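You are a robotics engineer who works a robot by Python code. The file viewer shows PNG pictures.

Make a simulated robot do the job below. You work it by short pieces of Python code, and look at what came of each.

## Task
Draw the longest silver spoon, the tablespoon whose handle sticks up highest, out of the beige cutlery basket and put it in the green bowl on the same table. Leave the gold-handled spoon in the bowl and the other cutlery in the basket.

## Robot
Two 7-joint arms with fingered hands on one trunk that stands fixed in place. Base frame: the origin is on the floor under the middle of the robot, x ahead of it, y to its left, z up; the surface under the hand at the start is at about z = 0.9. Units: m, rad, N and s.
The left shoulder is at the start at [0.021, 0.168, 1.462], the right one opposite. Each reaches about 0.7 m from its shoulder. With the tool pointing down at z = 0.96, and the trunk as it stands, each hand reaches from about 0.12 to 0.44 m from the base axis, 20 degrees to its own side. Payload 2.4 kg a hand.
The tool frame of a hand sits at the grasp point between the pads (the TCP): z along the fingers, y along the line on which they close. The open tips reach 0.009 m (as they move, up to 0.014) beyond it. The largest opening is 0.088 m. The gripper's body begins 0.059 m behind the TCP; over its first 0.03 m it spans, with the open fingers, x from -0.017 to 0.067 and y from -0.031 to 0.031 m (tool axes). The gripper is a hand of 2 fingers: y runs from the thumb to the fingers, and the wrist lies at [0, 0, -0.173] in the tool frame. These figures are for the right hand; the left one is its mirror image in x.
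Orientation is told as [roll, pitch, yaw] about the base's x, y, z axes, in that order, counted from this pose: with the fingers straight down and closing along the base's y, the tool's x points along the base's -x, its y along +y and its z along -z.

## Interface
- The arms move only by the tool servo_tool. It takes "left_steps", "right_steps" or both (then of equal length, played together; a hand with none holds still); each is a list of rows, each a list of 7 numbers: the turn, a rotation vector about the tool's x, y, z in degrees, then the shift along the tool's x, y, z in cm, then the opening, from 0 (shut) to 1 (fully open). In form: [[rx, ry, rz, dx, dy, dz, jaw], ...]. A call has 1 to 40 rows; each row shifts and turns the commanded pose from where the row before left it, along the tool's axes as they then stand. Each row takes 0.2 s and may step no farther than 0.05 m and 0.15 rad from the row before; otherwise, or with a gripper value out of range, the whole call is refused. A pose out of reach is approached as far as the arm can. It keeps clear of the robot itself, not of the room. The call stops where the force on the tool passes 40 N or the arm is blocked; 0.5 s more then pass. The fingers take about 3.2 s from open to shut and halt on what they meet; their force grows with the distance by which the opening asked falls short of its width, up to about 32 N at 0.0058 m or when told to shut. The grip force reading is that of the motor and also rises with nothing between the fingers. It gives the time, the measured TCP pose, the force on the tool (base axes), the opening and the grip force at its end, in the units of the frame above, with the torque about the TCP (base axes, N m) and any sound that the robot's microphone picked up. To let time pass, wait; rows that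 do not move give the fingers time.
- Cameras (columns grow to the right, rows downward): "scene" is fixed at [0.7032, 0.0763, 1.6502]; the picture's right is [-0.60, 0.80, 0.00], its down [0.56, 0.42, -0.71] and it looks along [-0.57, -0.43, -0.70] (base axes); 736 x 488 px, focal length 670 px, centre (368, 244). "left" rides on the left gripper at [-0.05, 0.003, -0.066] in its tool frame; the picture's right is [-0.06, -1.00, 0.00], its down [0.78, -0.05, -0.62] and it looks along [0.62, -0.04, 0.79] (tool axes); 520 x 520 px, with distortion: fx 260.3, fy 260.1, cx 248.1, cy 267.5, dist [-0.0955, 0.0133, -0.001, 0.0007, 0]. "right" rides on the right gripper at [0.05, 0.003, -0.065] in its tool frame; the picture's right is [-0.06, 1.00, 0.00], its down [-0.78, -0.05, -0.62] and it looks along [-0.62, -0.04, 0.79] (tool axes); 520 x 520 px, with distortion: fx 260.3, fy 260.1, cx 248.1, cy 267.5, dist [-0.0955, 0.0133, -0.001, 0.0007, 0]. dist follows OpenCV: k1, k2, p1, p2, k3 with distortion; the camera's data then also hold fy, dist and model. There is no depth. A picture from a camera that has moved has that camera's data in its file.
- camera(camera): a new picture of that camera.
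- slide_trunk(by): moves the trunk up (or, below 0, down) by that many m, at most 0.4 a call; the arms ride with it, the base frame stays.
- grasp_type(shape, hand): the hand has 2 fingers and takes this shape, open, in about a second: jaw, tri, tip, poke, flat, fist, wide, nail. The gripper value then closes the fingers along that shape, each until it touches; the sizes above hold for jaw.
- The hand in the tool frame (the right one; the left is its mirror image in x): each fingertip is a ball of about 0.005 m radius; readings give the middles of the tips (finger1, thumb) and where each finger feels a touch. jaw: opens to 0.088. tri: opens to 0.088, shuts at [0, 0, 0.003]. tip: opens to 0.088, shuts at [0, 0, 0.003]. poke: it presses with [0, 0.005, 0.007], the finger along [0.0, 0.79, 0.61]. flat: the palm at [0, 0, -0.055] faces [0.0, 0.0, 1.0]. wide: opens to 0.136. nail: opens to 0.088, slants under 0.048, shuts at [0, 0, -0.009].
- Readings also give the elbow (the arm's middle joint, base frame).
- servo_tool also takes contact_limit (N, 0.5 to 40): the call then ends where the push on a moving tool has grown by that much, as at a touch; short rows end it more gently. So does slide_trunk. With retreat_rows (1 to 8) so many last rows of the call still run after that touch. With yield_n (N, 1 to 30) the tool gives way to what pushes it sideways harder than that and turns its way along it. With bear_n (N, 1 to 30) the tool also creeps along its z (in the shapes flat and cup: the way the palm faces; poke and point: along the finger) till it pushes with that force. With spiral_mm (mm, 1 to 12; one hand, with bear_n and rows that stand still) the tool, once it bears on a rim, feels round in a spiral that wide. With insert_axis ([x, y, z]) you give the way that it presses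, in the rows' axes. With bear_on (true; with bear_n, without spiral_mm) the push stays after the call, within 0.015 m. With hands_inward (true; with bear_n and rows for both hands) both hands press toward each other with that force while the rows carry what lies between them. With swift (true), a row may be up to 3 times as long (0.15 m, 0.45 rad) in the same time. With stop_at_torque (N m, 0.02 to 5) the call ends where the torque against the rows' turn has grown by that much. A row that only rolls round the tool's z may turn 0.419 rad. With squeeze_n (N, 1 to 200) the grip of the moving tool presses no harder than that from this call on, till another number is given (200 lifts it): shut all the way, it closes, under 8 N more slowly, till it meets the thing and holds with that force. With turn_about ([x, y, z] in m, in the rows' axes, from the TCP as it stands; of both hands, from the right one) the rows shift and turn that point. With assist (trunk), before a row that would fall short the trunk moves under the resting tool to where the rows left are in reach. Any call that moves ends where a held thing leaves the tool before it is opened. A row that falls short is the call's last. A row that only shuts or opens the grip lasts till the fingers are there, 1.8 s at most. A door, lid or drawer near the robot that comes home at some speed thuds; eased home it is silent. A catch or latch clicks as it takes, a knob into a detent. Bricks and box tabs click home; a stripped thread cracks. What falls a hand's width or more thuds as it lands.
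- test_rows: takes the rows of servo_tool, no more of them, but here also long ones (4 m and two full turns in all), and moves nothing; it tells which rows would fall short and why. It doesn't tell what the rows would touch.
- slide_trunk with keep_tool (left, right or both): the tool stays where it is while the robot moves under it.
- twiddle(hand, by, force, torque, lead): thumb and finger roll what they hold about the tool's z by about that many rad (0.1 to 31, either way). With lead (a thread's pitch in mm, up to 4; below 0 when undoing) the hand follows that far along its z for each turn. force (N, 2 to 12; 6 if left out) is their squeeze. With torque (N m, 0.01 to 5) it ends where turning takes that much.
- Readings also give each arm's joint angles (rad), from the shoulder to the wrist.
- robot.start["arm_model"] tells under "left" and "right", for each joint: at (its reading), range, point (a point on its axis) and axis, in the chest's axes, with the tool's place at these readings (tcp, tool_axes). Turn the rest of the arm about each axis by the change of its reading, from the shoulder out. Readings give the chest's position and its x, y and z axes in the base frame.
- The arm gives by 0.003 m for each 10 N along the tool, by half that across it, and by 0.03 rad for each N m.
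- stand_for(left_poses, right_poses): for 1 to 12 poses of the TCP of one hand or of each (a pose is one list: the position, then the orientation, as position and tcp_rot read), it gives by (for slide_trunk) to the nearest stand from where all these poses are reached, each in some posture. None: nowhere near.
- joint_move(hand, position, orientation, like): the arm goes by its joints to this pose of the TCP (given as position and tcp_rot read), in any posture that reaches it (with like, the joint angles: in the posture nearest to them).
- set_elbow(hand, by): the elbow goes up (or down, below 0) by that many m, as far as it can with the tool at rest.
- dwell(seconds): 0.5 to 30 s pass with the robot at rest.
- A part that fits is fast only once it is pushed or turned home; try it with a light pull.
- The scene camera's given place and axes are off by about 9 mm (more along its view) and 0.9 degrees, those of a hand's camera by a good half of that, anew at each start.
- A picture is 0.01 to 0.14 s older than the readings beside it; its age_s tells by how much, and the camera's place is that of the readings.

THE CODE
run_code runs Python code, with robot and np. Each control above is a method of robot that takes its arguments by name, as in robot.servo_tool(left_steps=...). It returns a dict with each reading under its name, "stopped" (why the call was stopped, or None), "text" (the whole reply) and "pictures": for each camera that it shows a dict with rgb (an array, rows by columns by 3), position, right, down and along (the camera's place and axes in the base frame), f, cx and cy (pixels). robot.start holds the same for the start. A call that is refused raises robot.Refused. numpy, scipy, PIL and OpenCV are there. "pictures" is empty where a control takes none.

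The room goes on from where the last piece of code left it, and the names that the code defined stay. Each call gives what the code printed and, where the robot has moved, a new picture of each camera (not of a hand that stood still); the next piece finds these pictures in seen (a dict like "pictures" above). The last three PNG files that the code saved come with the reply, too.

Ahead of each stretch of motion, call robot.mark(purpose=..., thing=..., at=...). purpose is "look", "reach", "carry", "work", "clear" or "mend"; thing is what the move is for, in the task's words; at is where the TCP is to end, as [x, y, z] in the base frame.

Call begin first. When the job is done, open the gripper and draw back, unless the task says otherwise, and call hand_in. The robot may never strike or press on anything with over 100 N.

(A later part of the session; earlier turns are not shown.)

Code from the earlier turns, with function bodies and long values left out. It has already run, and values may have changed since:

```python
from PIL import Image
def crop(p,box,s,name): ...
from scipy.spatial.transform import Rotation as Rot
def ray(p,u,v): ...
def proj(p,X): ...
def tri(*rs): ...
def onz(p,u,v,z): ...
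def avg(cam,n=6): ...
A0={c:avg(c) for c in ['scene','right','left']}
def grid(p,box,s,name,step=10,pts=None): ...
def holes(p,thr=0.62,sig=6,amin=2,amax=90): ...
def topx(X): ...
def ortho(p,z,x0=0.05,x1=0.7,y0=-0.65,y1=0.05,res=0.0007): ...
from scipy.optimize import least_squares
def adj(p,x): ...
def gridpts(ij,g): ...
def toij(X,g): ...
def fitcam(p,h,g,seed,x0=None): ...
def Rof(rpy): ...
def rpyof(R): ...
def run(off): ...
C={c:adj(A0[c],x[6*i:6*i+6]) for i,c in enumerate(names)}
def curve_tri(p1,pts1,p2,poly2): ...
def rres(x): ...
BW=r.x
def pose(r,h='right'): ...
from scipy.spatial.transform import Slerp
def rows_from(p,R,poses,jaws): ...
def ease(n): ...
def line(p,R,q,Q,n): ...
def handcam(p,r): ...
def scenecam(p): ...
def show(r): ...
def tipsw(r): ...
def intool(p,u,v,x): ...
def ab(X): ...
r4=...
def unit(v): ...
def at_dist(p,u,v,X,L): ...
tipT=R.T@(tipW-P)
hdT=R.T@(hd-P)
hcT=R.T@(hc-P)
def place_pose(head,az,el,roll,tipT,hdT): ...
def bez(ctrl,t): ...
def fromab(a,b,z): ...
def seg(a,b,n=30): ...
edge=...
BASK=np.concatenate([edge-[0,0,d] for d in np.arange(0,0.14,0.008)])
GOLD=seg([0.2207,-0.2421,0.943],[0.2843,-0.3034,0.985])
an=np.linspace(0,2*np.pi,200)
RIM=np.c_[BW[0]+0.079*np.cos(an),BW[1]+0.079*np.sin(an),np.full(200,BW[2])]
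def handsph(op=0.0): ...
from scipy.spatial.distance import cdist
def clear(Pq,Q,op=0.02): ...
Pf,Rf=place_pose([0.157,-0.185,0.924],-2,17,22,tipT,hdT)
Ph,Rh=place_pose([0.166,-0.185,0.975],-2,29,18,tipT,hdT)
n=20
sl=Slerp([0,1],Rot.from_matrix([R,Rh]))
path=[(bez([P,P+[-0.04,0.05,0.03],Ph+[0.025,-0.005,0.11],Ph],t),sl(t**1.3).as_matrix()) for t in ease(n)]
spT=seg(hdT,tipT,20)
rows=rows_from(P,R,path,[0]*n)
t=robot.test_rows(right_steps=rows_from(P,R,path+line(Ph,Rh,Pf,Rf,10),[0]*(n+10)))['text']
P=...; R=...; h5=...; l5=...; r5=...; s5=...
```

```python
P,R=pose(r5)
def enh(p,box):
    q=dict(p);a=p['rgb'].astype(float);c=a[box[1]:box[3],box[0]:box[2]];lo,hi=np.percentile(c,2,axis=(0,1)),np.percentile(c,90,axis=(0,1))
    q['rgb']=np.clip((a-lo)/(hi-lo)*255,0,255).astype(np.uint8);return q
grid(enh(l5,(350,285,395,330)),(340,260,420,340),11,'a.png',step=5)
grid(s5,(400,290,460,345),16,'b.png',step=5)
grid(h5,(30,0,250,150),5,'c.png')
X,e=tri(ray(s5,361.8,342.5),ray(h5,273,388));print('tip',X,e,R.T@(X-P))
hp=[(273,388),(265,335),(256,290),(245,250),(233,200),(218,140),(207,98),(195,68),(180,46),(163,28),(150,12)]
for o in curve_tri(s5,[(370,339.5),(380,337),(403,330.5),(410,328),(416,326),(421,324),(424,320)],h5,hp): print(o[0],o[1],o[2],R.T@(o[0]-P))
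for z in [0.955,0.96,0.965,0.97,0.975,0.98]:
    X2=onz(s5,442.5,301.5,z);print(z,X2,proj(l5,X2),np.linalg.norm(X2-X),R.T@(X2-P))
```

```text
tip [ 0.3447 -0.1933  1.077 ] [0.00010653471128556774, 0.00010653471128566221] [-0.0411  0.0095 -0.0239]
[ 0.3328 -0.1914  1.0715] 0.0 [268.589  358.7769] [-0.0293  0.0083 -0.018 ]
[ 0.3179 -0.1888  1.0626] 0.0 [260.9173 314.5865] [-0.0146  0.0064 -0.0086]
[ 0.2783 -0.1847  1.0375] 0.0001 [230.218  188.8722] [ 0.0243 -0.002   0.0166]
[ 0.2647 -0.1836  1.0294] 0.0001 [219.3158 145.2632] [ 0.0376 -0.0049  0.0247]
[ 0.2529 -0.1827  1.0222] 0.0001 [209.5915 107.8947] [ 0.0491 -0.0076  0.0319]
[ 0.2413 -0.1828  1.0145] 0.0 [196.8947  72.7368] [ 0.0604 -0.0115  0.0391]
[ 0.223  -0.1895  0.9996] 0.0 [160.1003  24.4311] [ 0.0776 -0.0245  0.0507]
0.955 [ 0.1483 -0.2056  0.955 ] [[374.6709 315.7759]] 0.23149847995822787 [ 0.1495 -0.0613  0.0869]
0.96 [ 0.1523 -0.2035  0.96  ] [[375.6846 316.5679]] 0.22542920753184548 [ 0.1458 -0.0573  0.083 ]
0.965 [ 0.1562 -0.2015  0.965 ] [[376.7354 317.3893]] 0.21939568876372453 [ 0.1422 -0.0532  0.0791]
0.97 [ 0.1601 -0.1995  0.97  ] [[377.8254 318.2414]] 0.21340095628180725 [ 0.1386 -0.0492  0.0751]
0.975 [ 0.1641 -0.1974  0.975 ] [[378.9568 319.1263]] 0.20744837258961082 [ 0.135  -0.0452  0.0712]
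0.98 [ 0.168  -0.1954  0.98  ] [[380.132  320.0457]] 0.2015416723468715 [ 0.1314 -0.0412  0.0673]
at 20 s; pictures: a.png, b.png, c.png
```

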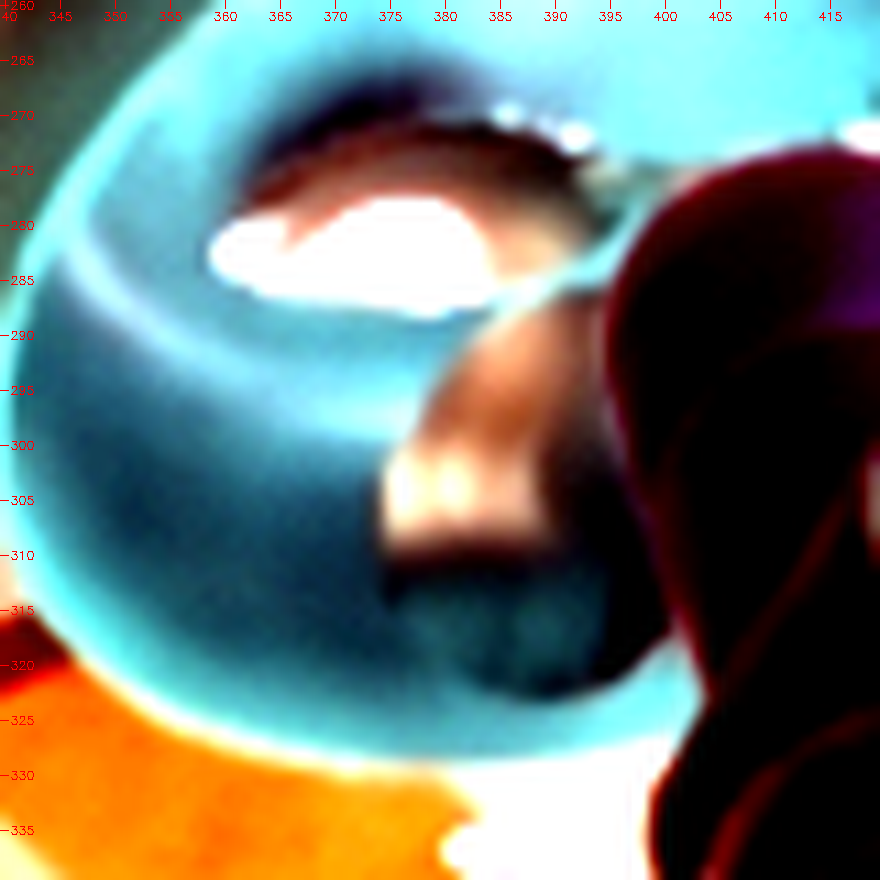

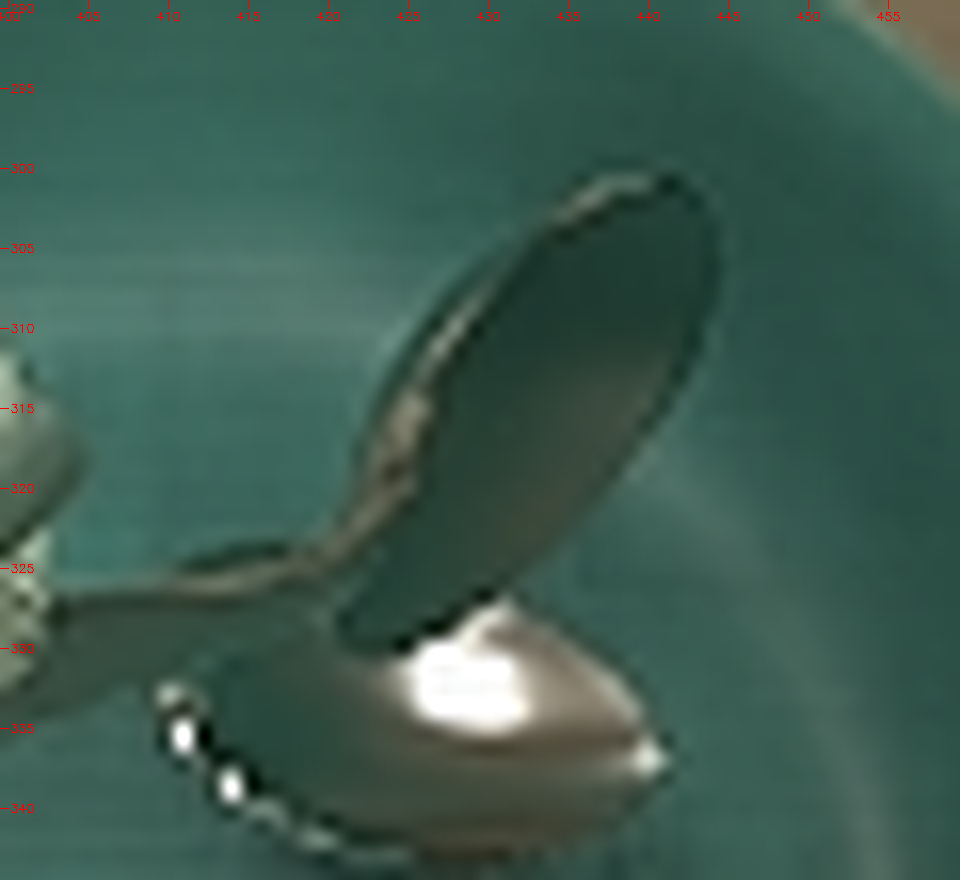

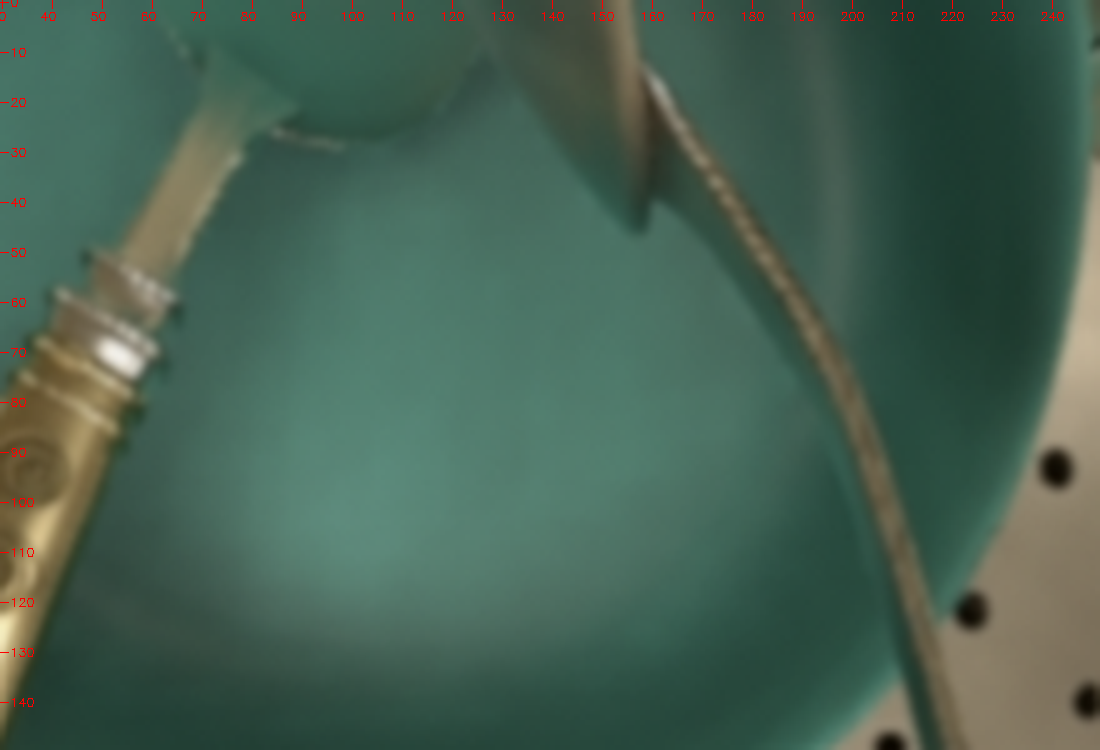

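```python
es=np.array([(441,300.5),(444.3,305),(443,313),(438,321),(432,327),(425,330),(420.5,328),(424.5,319),(428,310),(434,303.5)])
el_=np.array([(392,286),(384,289),(378,298),(374.5,308),(376,317),(382,322),(390,323),(399,319)])
eh=np.array([(157,45),(157,20),(155,2)])
ph=np.linspace(0,2*np.pi,720)
def ell(x):
    Q=Rot.from_rotvec(x[3:6]).as_matrix()
    return x[:3]+np.outer(np.cos(ph),Q@unit([0.87,0,0.49]))*x[6]+np.outer(np.sin(ph),Q@unit([0.49,0,-0.87]))*x[7]
def eres(x):
    E=ell(x);return np.r_[cdist(es,proj(s5,E)).min(1),cdist(el_,proj(l5,E)).min(1),0.3*cdist(eh,proj(h5,E)).min(1)]
rr=least_squares(eres,[0.195,-0.19,0.985,0,0,0,0.03,0.02],x_scale=[.01]*3+[.2]*3+[.01]*2,diff_step=None);print(rr.x,rr.fun)
E=ell(rr.x);hd=E[np.argmax(np.linalg.norm(E-X,axis=1))];print('head tip',hd,np.linalg.norm(hd-X))
tipT=R.T@(X-P);hdT=R.T@(hd-P);ET=(E-P)@R;print(hdT)
HT=np.array([tipT,[-0.0293,0.0083,-0.018],[-0.0146,0.0064,-0.0086],[0.0243,-0.002,0.0166],[0.0376,-0.0049,0.0247],[0.0491,-0.0076,0.0319],[0.0604,-0.0115,0.0391]])
HT=np.concatenate([seg(a,b,15) for a,b in zip(HT[:-1],HT[1:])])
for head,az,el,roll in [([0.159,-0.184,0.922],-3,18,22),([0.159,-0.184,0.922],-3,19,24),([0.160,-0.182,0.922],-5,20,22)]:
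    Pf,Rf=place_pose(head,az,el,roll,tipT,hdT);Ew=Pf+ET@Rf.T;Hw=Pf+HT@Rf.T
    i=np.argmin(np.abs(np.linalg.norm(Hw[:,:2]-BW[:2],axis=1)-0.078))
    print(Pf,clear(Pf,Rf),'low',Ew[Ew[:,2].argmin()],'rim cross',Hw[i],np.linalg.norm(Hw[i]-head))
```

```text
[ 0.2002 -0.1901  0.9855  0.0052 -0.0255 -0.0195  0.03    0.021 ] [0.318  0.2899 0.4746 0.3479 0.1051 0.7018 0.2784 1.759  0.1133 0.4735
 0.3872 0.1526 0.9515 0.2317 0.6731 0.4599 0.5837 0.7037 0.295  0.2637
 0.0408]
head tip [ 0.1746 -0.1895  0.9698] 0.2010881535255427
[ 0.1249 -0.039   0.0788]
[ 0.3035 -0.19    0.9711] [0.02, 0.051, 0.01] low [ 0.182  -0.1834  0.909 ] rim cross [ 0.2749 -0.1831  0.9625] 0.12279017734521674
[ 0.3026 -0.19    0.9737] [0.02, 0.051, 0.011] low [ 0.1814 -0.1827  0.9095] rim cross [ 0.2752 -0.1833  0.9651] 0.12391351689707981
[ 0.3024 -0.1928  0.9761] [0.025, 0.048, 0.01] low [ 0.1822 -0.1821  0.9098] rim cross [ 0.2755 -0.1852  0.9669] 0.12391351689707991
at 20 s; pictures: none, as the robot has not moved
```

```python
Pf,Rf=place_pose([0.157,-0.183,0.9235],-4,19,23,tipT,hdT);print(Pf,clear(Pf,Rf))
P,R=pose(r5);n=12
rows=rows_from(P,R,line(P,R,Pf,Rf,n),[0]*n)
robot.mark(purpose='carry',thing='longest silver spoon',at=[float(v) for v in Pf])
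r=robot.servo_tool(right_steps=rows,contact_limit=2.5);show(r)
s6=scenecam(avg('scene'));h6=handcam(avg('right'),r);r6=r
l6=dict(C['left']);l6['rgb']=avg('left')['rgb']
P,R=pose(r6);K=P+np.r_[[tipT],ET[::60]]@R.T
grid(l6,(320,180,520,350),5,'a.png',pts=proj(l6,K))
grid(s6,(280,240,500,420),5,'b.png',pts=proj(s6,K))
```

```text
[ 0.3005 -0.1914  0.9752] [0.023, 0.048, 0.008]
t: 23.8
right_position: [0.3018, -0.1908, 0.9753]
right_tcp_rot: [0.471, 0.27, -0.051]
right_contact_force: [0.6, -0.1, -0.5]
right_wrist_torque: [0.02, -0.08, 0.02]
right_grip_width: 0.0045
right_finger_force: 31.7
right_shape: jaw
right_fingertips: [[-0.0002, 0.0052, 0.0021], [0.0, -0.0028, -0.0003]]
right_touch: [[0.0003, 0.003, 0.0008], [-0.0003, -0.0004, 0.0007]]
right_joint angles: [0.312, 0.557, -0.592, 1.103, -1.913, 1.339, 1.714]
right_elbow: [0.1114, -0.299, 1.2456]
right joints allow a turn about the tool's z of: [1.396, -4.712]
trunk travel left (down, up): [-0.691, 0.159]
chest position: [0.0037, -0.0014, 1.4619]
at 24 s; pictures: scene, right, a.png, b.png
```

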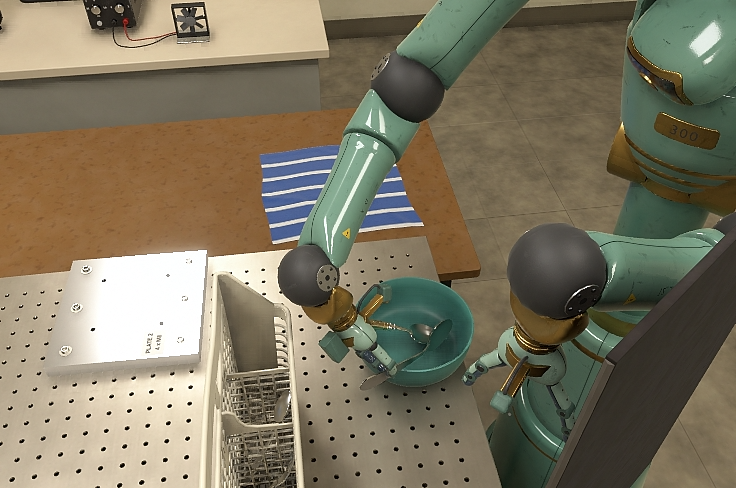

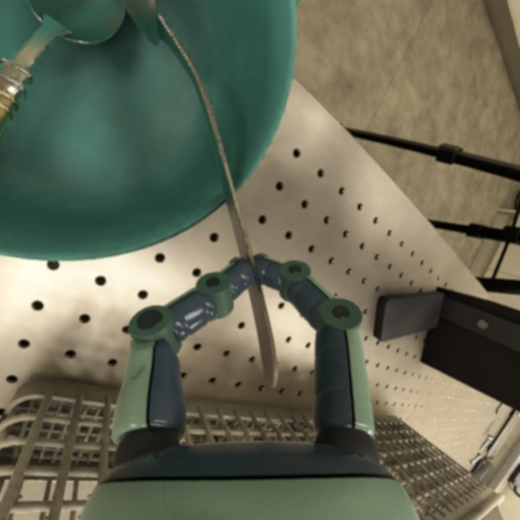

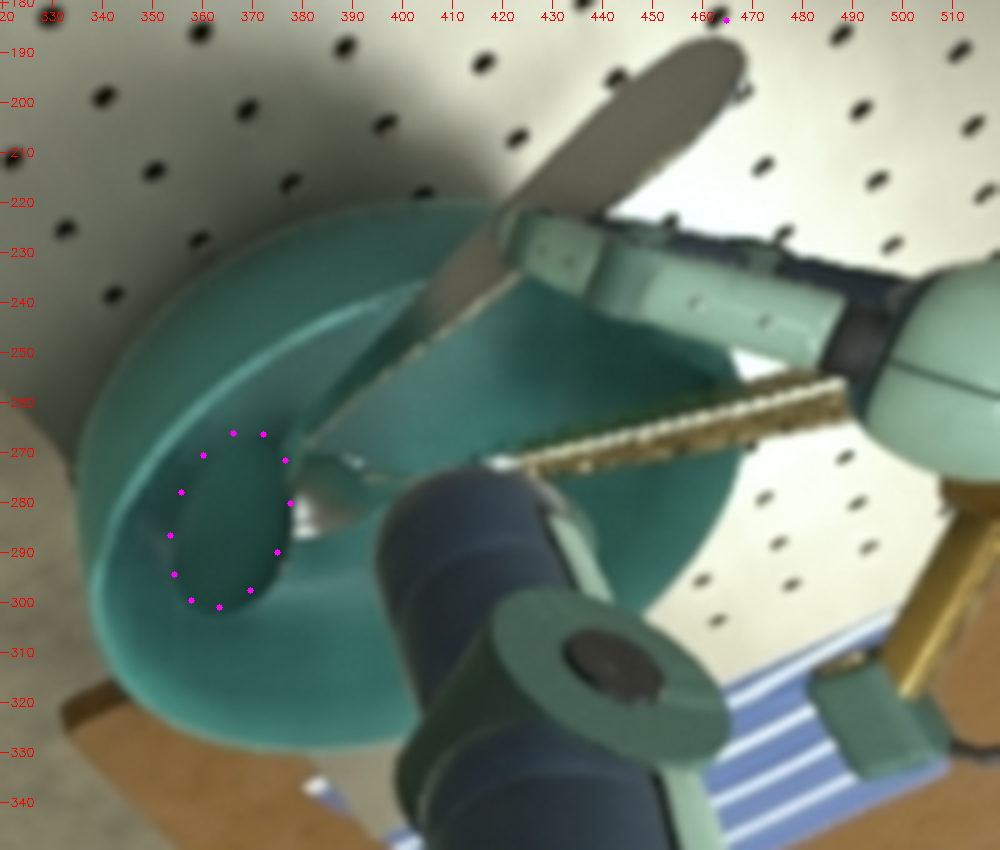

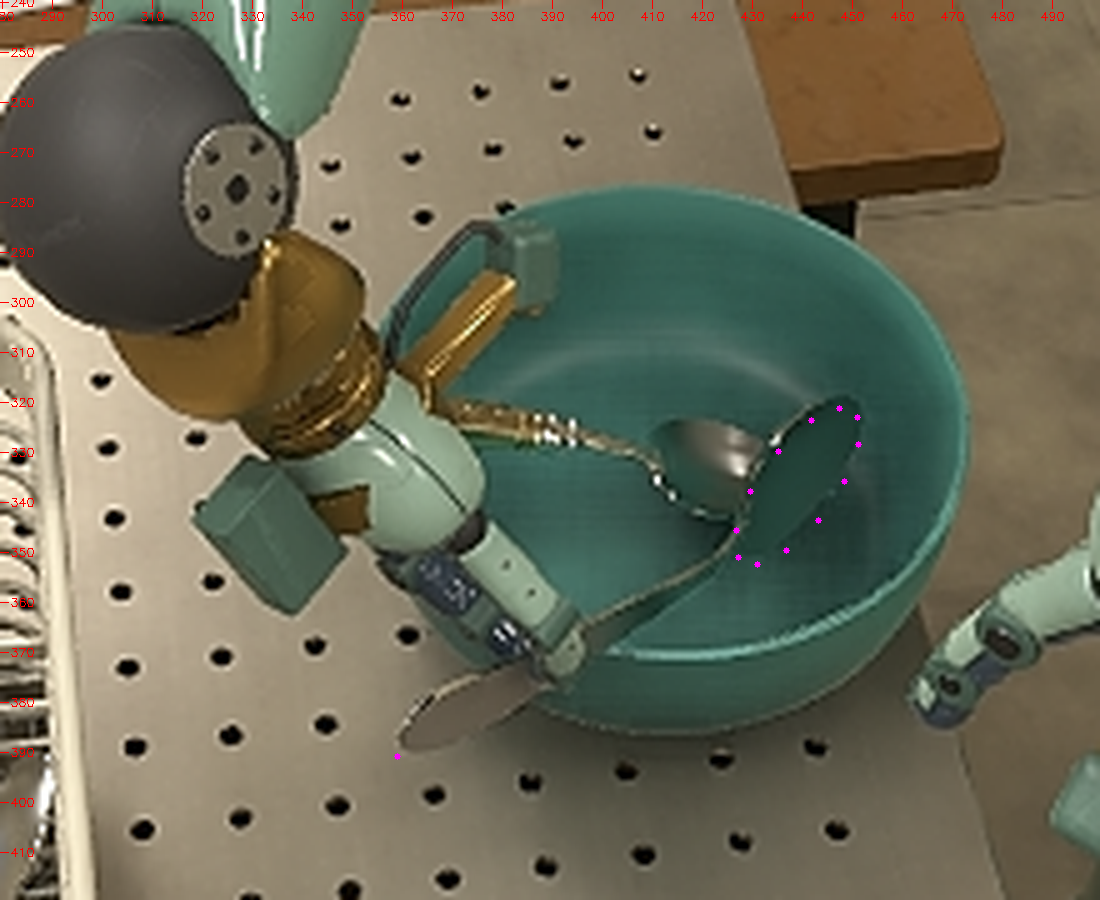

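```python
P,R=pose(r6);print(clear(P,R,0.044))
Pend=P+np.array([-0.02,-0.03,0.13])
robot.mark(purpose='clear',thing='longest silver spoon',at=[float(v) for v in Pend])
r=robot.servo_tool(right_steps=[[0,0,0,0,0,0,j] for j in (0.16,0.5)]);show(r)
s7=scenecam(avg('scene'));h7=handcam(avg('right'),r);r7=r
l7=dict(C['left']);l7['rgb']=avg('left')['rgb']
grid(l7,(320,180,520,350),5,'a.png')
grid(s7,(280,240,500,420),5,'b.png')
```

```text
[0.023, 0.044, 0.006]
t: 25.4
right_position: [0.3015, -0.1908, 0.9754]
right_tcp_rot: [0.471, 0.27, -0.051]
right_contact_force: [0.6, 0.0, 0.4]
right_mean force: [-0.24, -0.05, 0.01]
right_wrist_torque: [-0.03, 0.02, 0.0]
right_grip_width: 0.0426
right_finger_force: 0.0
right_shape: jaw
right_fingertips: [[-0.0012, 0.0266, 0.0028], [0.0003, -0.0263, 0.0036]]
right_joint angles: [0.312, 0.557, -0.592, 1.103, -1.913, 1.339, 1.716]
right_elbow: [0.1114, -0.299, 1.2456]
right joints allow a turn about the tool's z of: [1.396, -4.712]
trunk travel left (down, up): [-0.691, 0.159]
chest position: [0.0035, -0.0015, 1.4619]
at 25 s; pictures: scene, right, a.png, b.png
```

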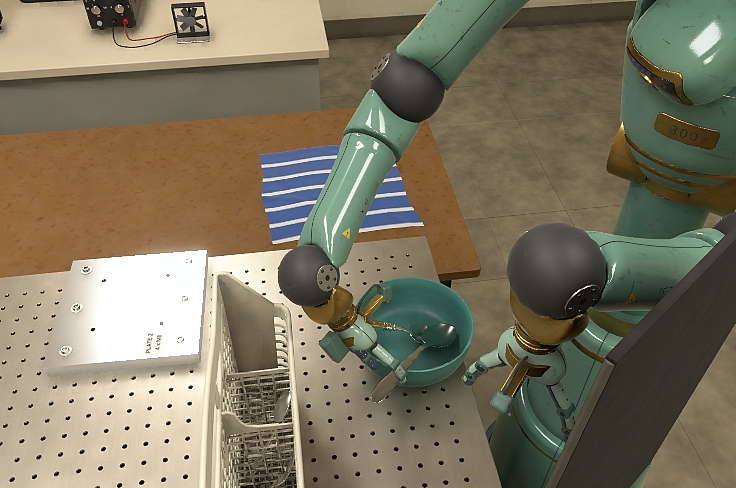

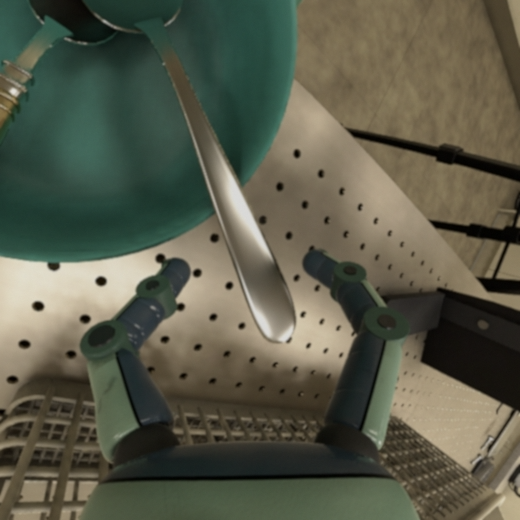

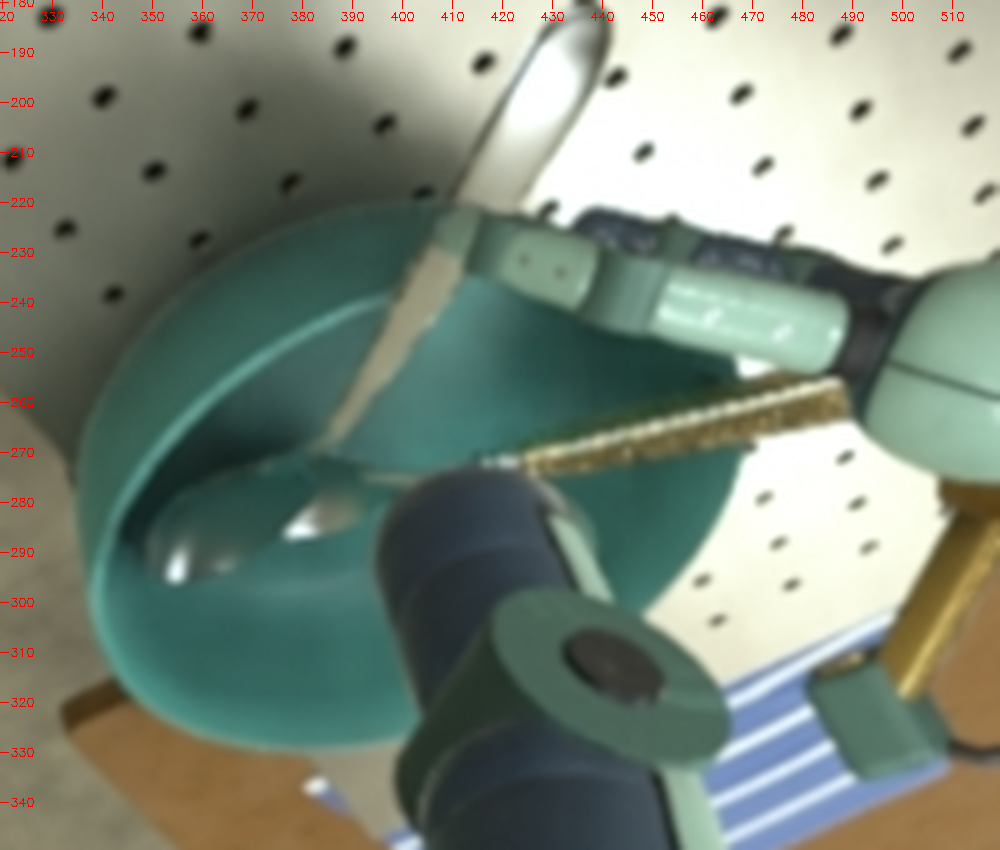

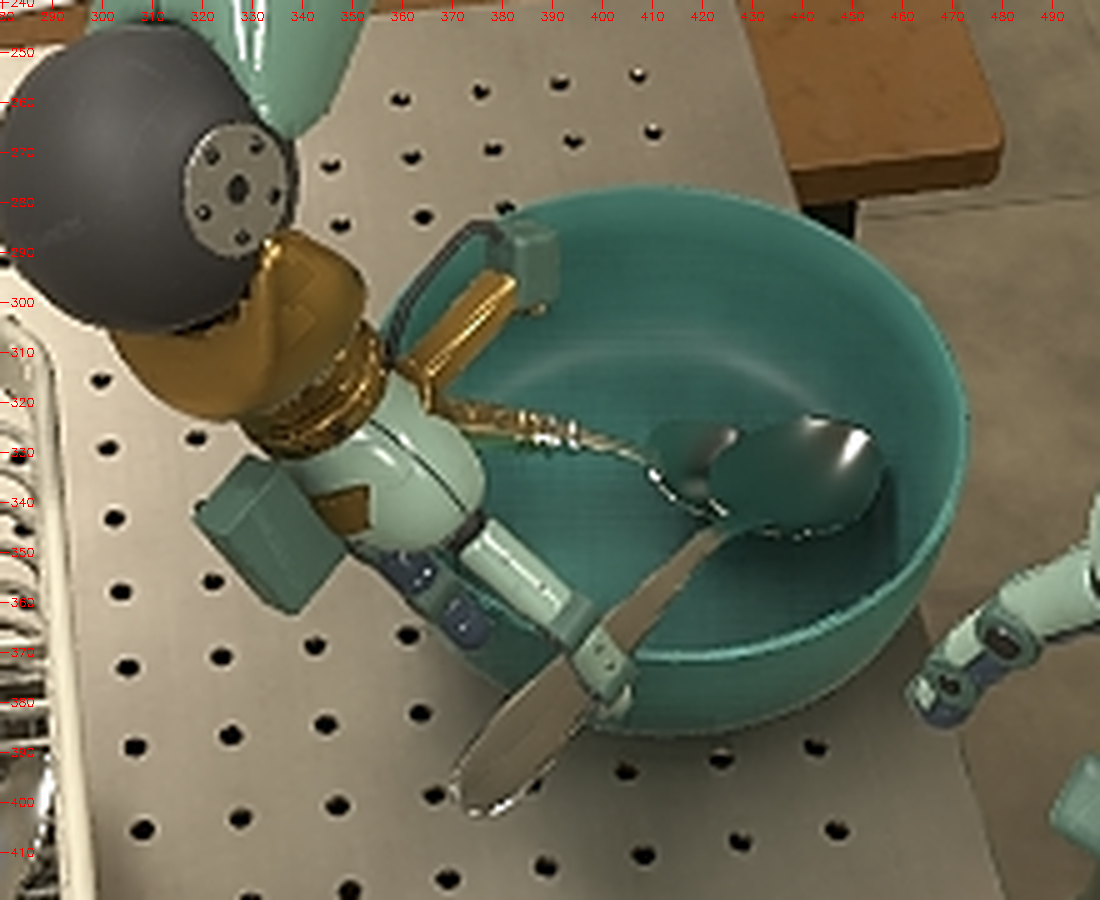

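```python
P,R=pose(r7);n=11
Pend=P+np.array([-0.02,-0.04,0.15]);Rend=Rof([0.2,0.1,-0.02])
path=line(P,R,Pend,Rend,n);jaws=np.r_[0.5,0.5,np.linspace(0.5,1,n-1)[1:]]
print([clear(q,Q,0.088*j) for (q,Q),j in zip(path,jaws)])
rows=rows_from(P,R,path,jaws)
t=robot.test_rows(right_steps=rows)['text'];print(t)
if t.startswith('every'):
    robot.mark(purpose='clear',thing='longest silver spoon',at=[float(v) for v in Pend])
    r=robot.servo_tool(right_steps=rows);show(r)
    s8=scenecam(avg('scene'))
    Image.fromarray(np.concatenate([A0['scene']['rgb'][250:488,180:490],s8['rgb'][250:488,180:490]],1)).resize((1550,595),Image.LANCZOS).save('a.png')
```

```text
[[0.026, 0.044, 0.006], [0.026, 0.045, 0.01], [0.029, 0.048, 0.021], [0.039, 0.053, 0.038], [0.054, 0.061, 0.058], [0.059, 0.071, 0.078], [0.065, 0.083, 0.098], [0.074, 0.096, 0.117], [0.08, 0.108, 0.132], [0.085, 0.116, 0.142], [0.087, 0.118, 0.145]]
every row is in reach
right fingertips at the last pose, as now bent (base frame): [[0.282, -0.205, 1.127], [0.28, -0.257, 1.117]]
t: 28.0
right_position: [0.2817, -0.2311, 1.1244]
right_tcp_rot: [0.2, 0.103, -0.018]
right_contact_force: [0.0, 0.1, 0.2]
right_wrist_torque: [0.01, 0.01, 0.0]
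right_grip_width: 0.0865
right_finger_force: 0.1
right_shape: jaw
right_fingertips: [[-0.0006, 0.0488, 0.0019], [0.0003, -0.0489, 0.0034]]
right_joint angles: [0.201, 0.984, -0.496, 1.96, -1.974, 1.545, 2.19]
right_elbow: [0.0759, -0.3855, 1.3097]
right joints allow a turn about the tool's z of: [1.047, -5.236]
trunk travel left (down, up): [-0.691, 0.159]
chest position: [0.0032, -0.0019, 1.4619]
at 28 s; pictures: scene, right, a.png
```

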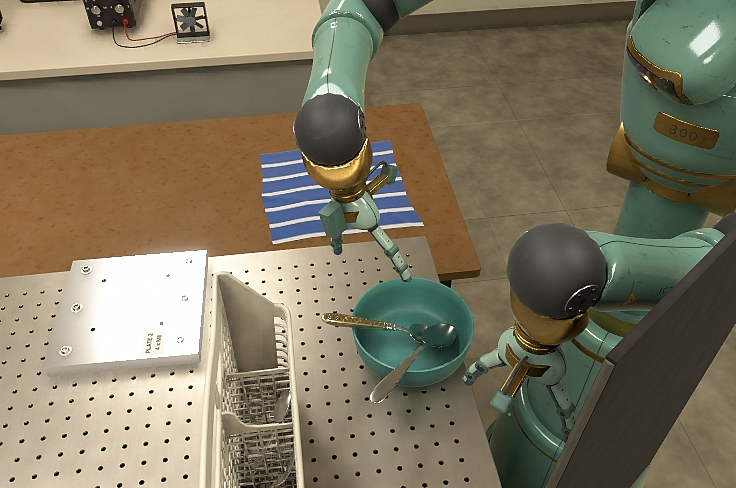

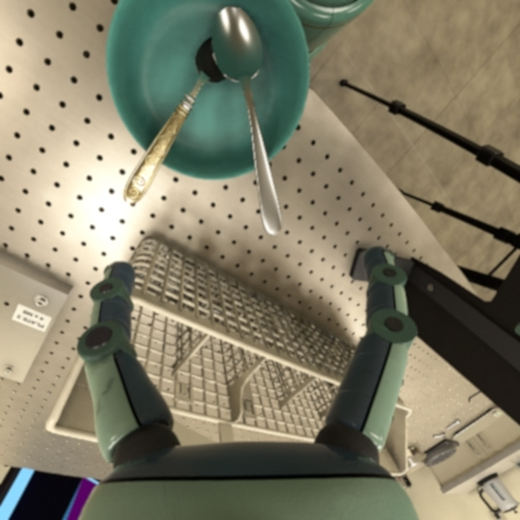

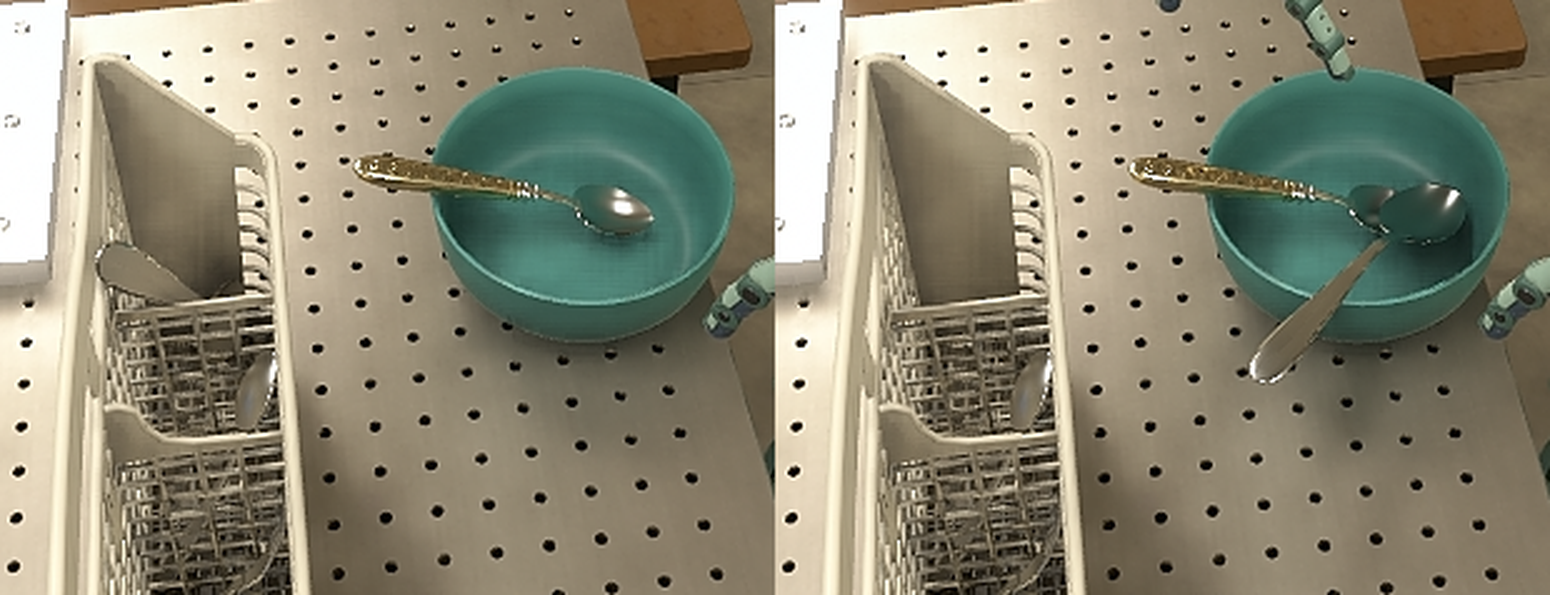

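Request:
hand_in()

```text
Handed in.
```

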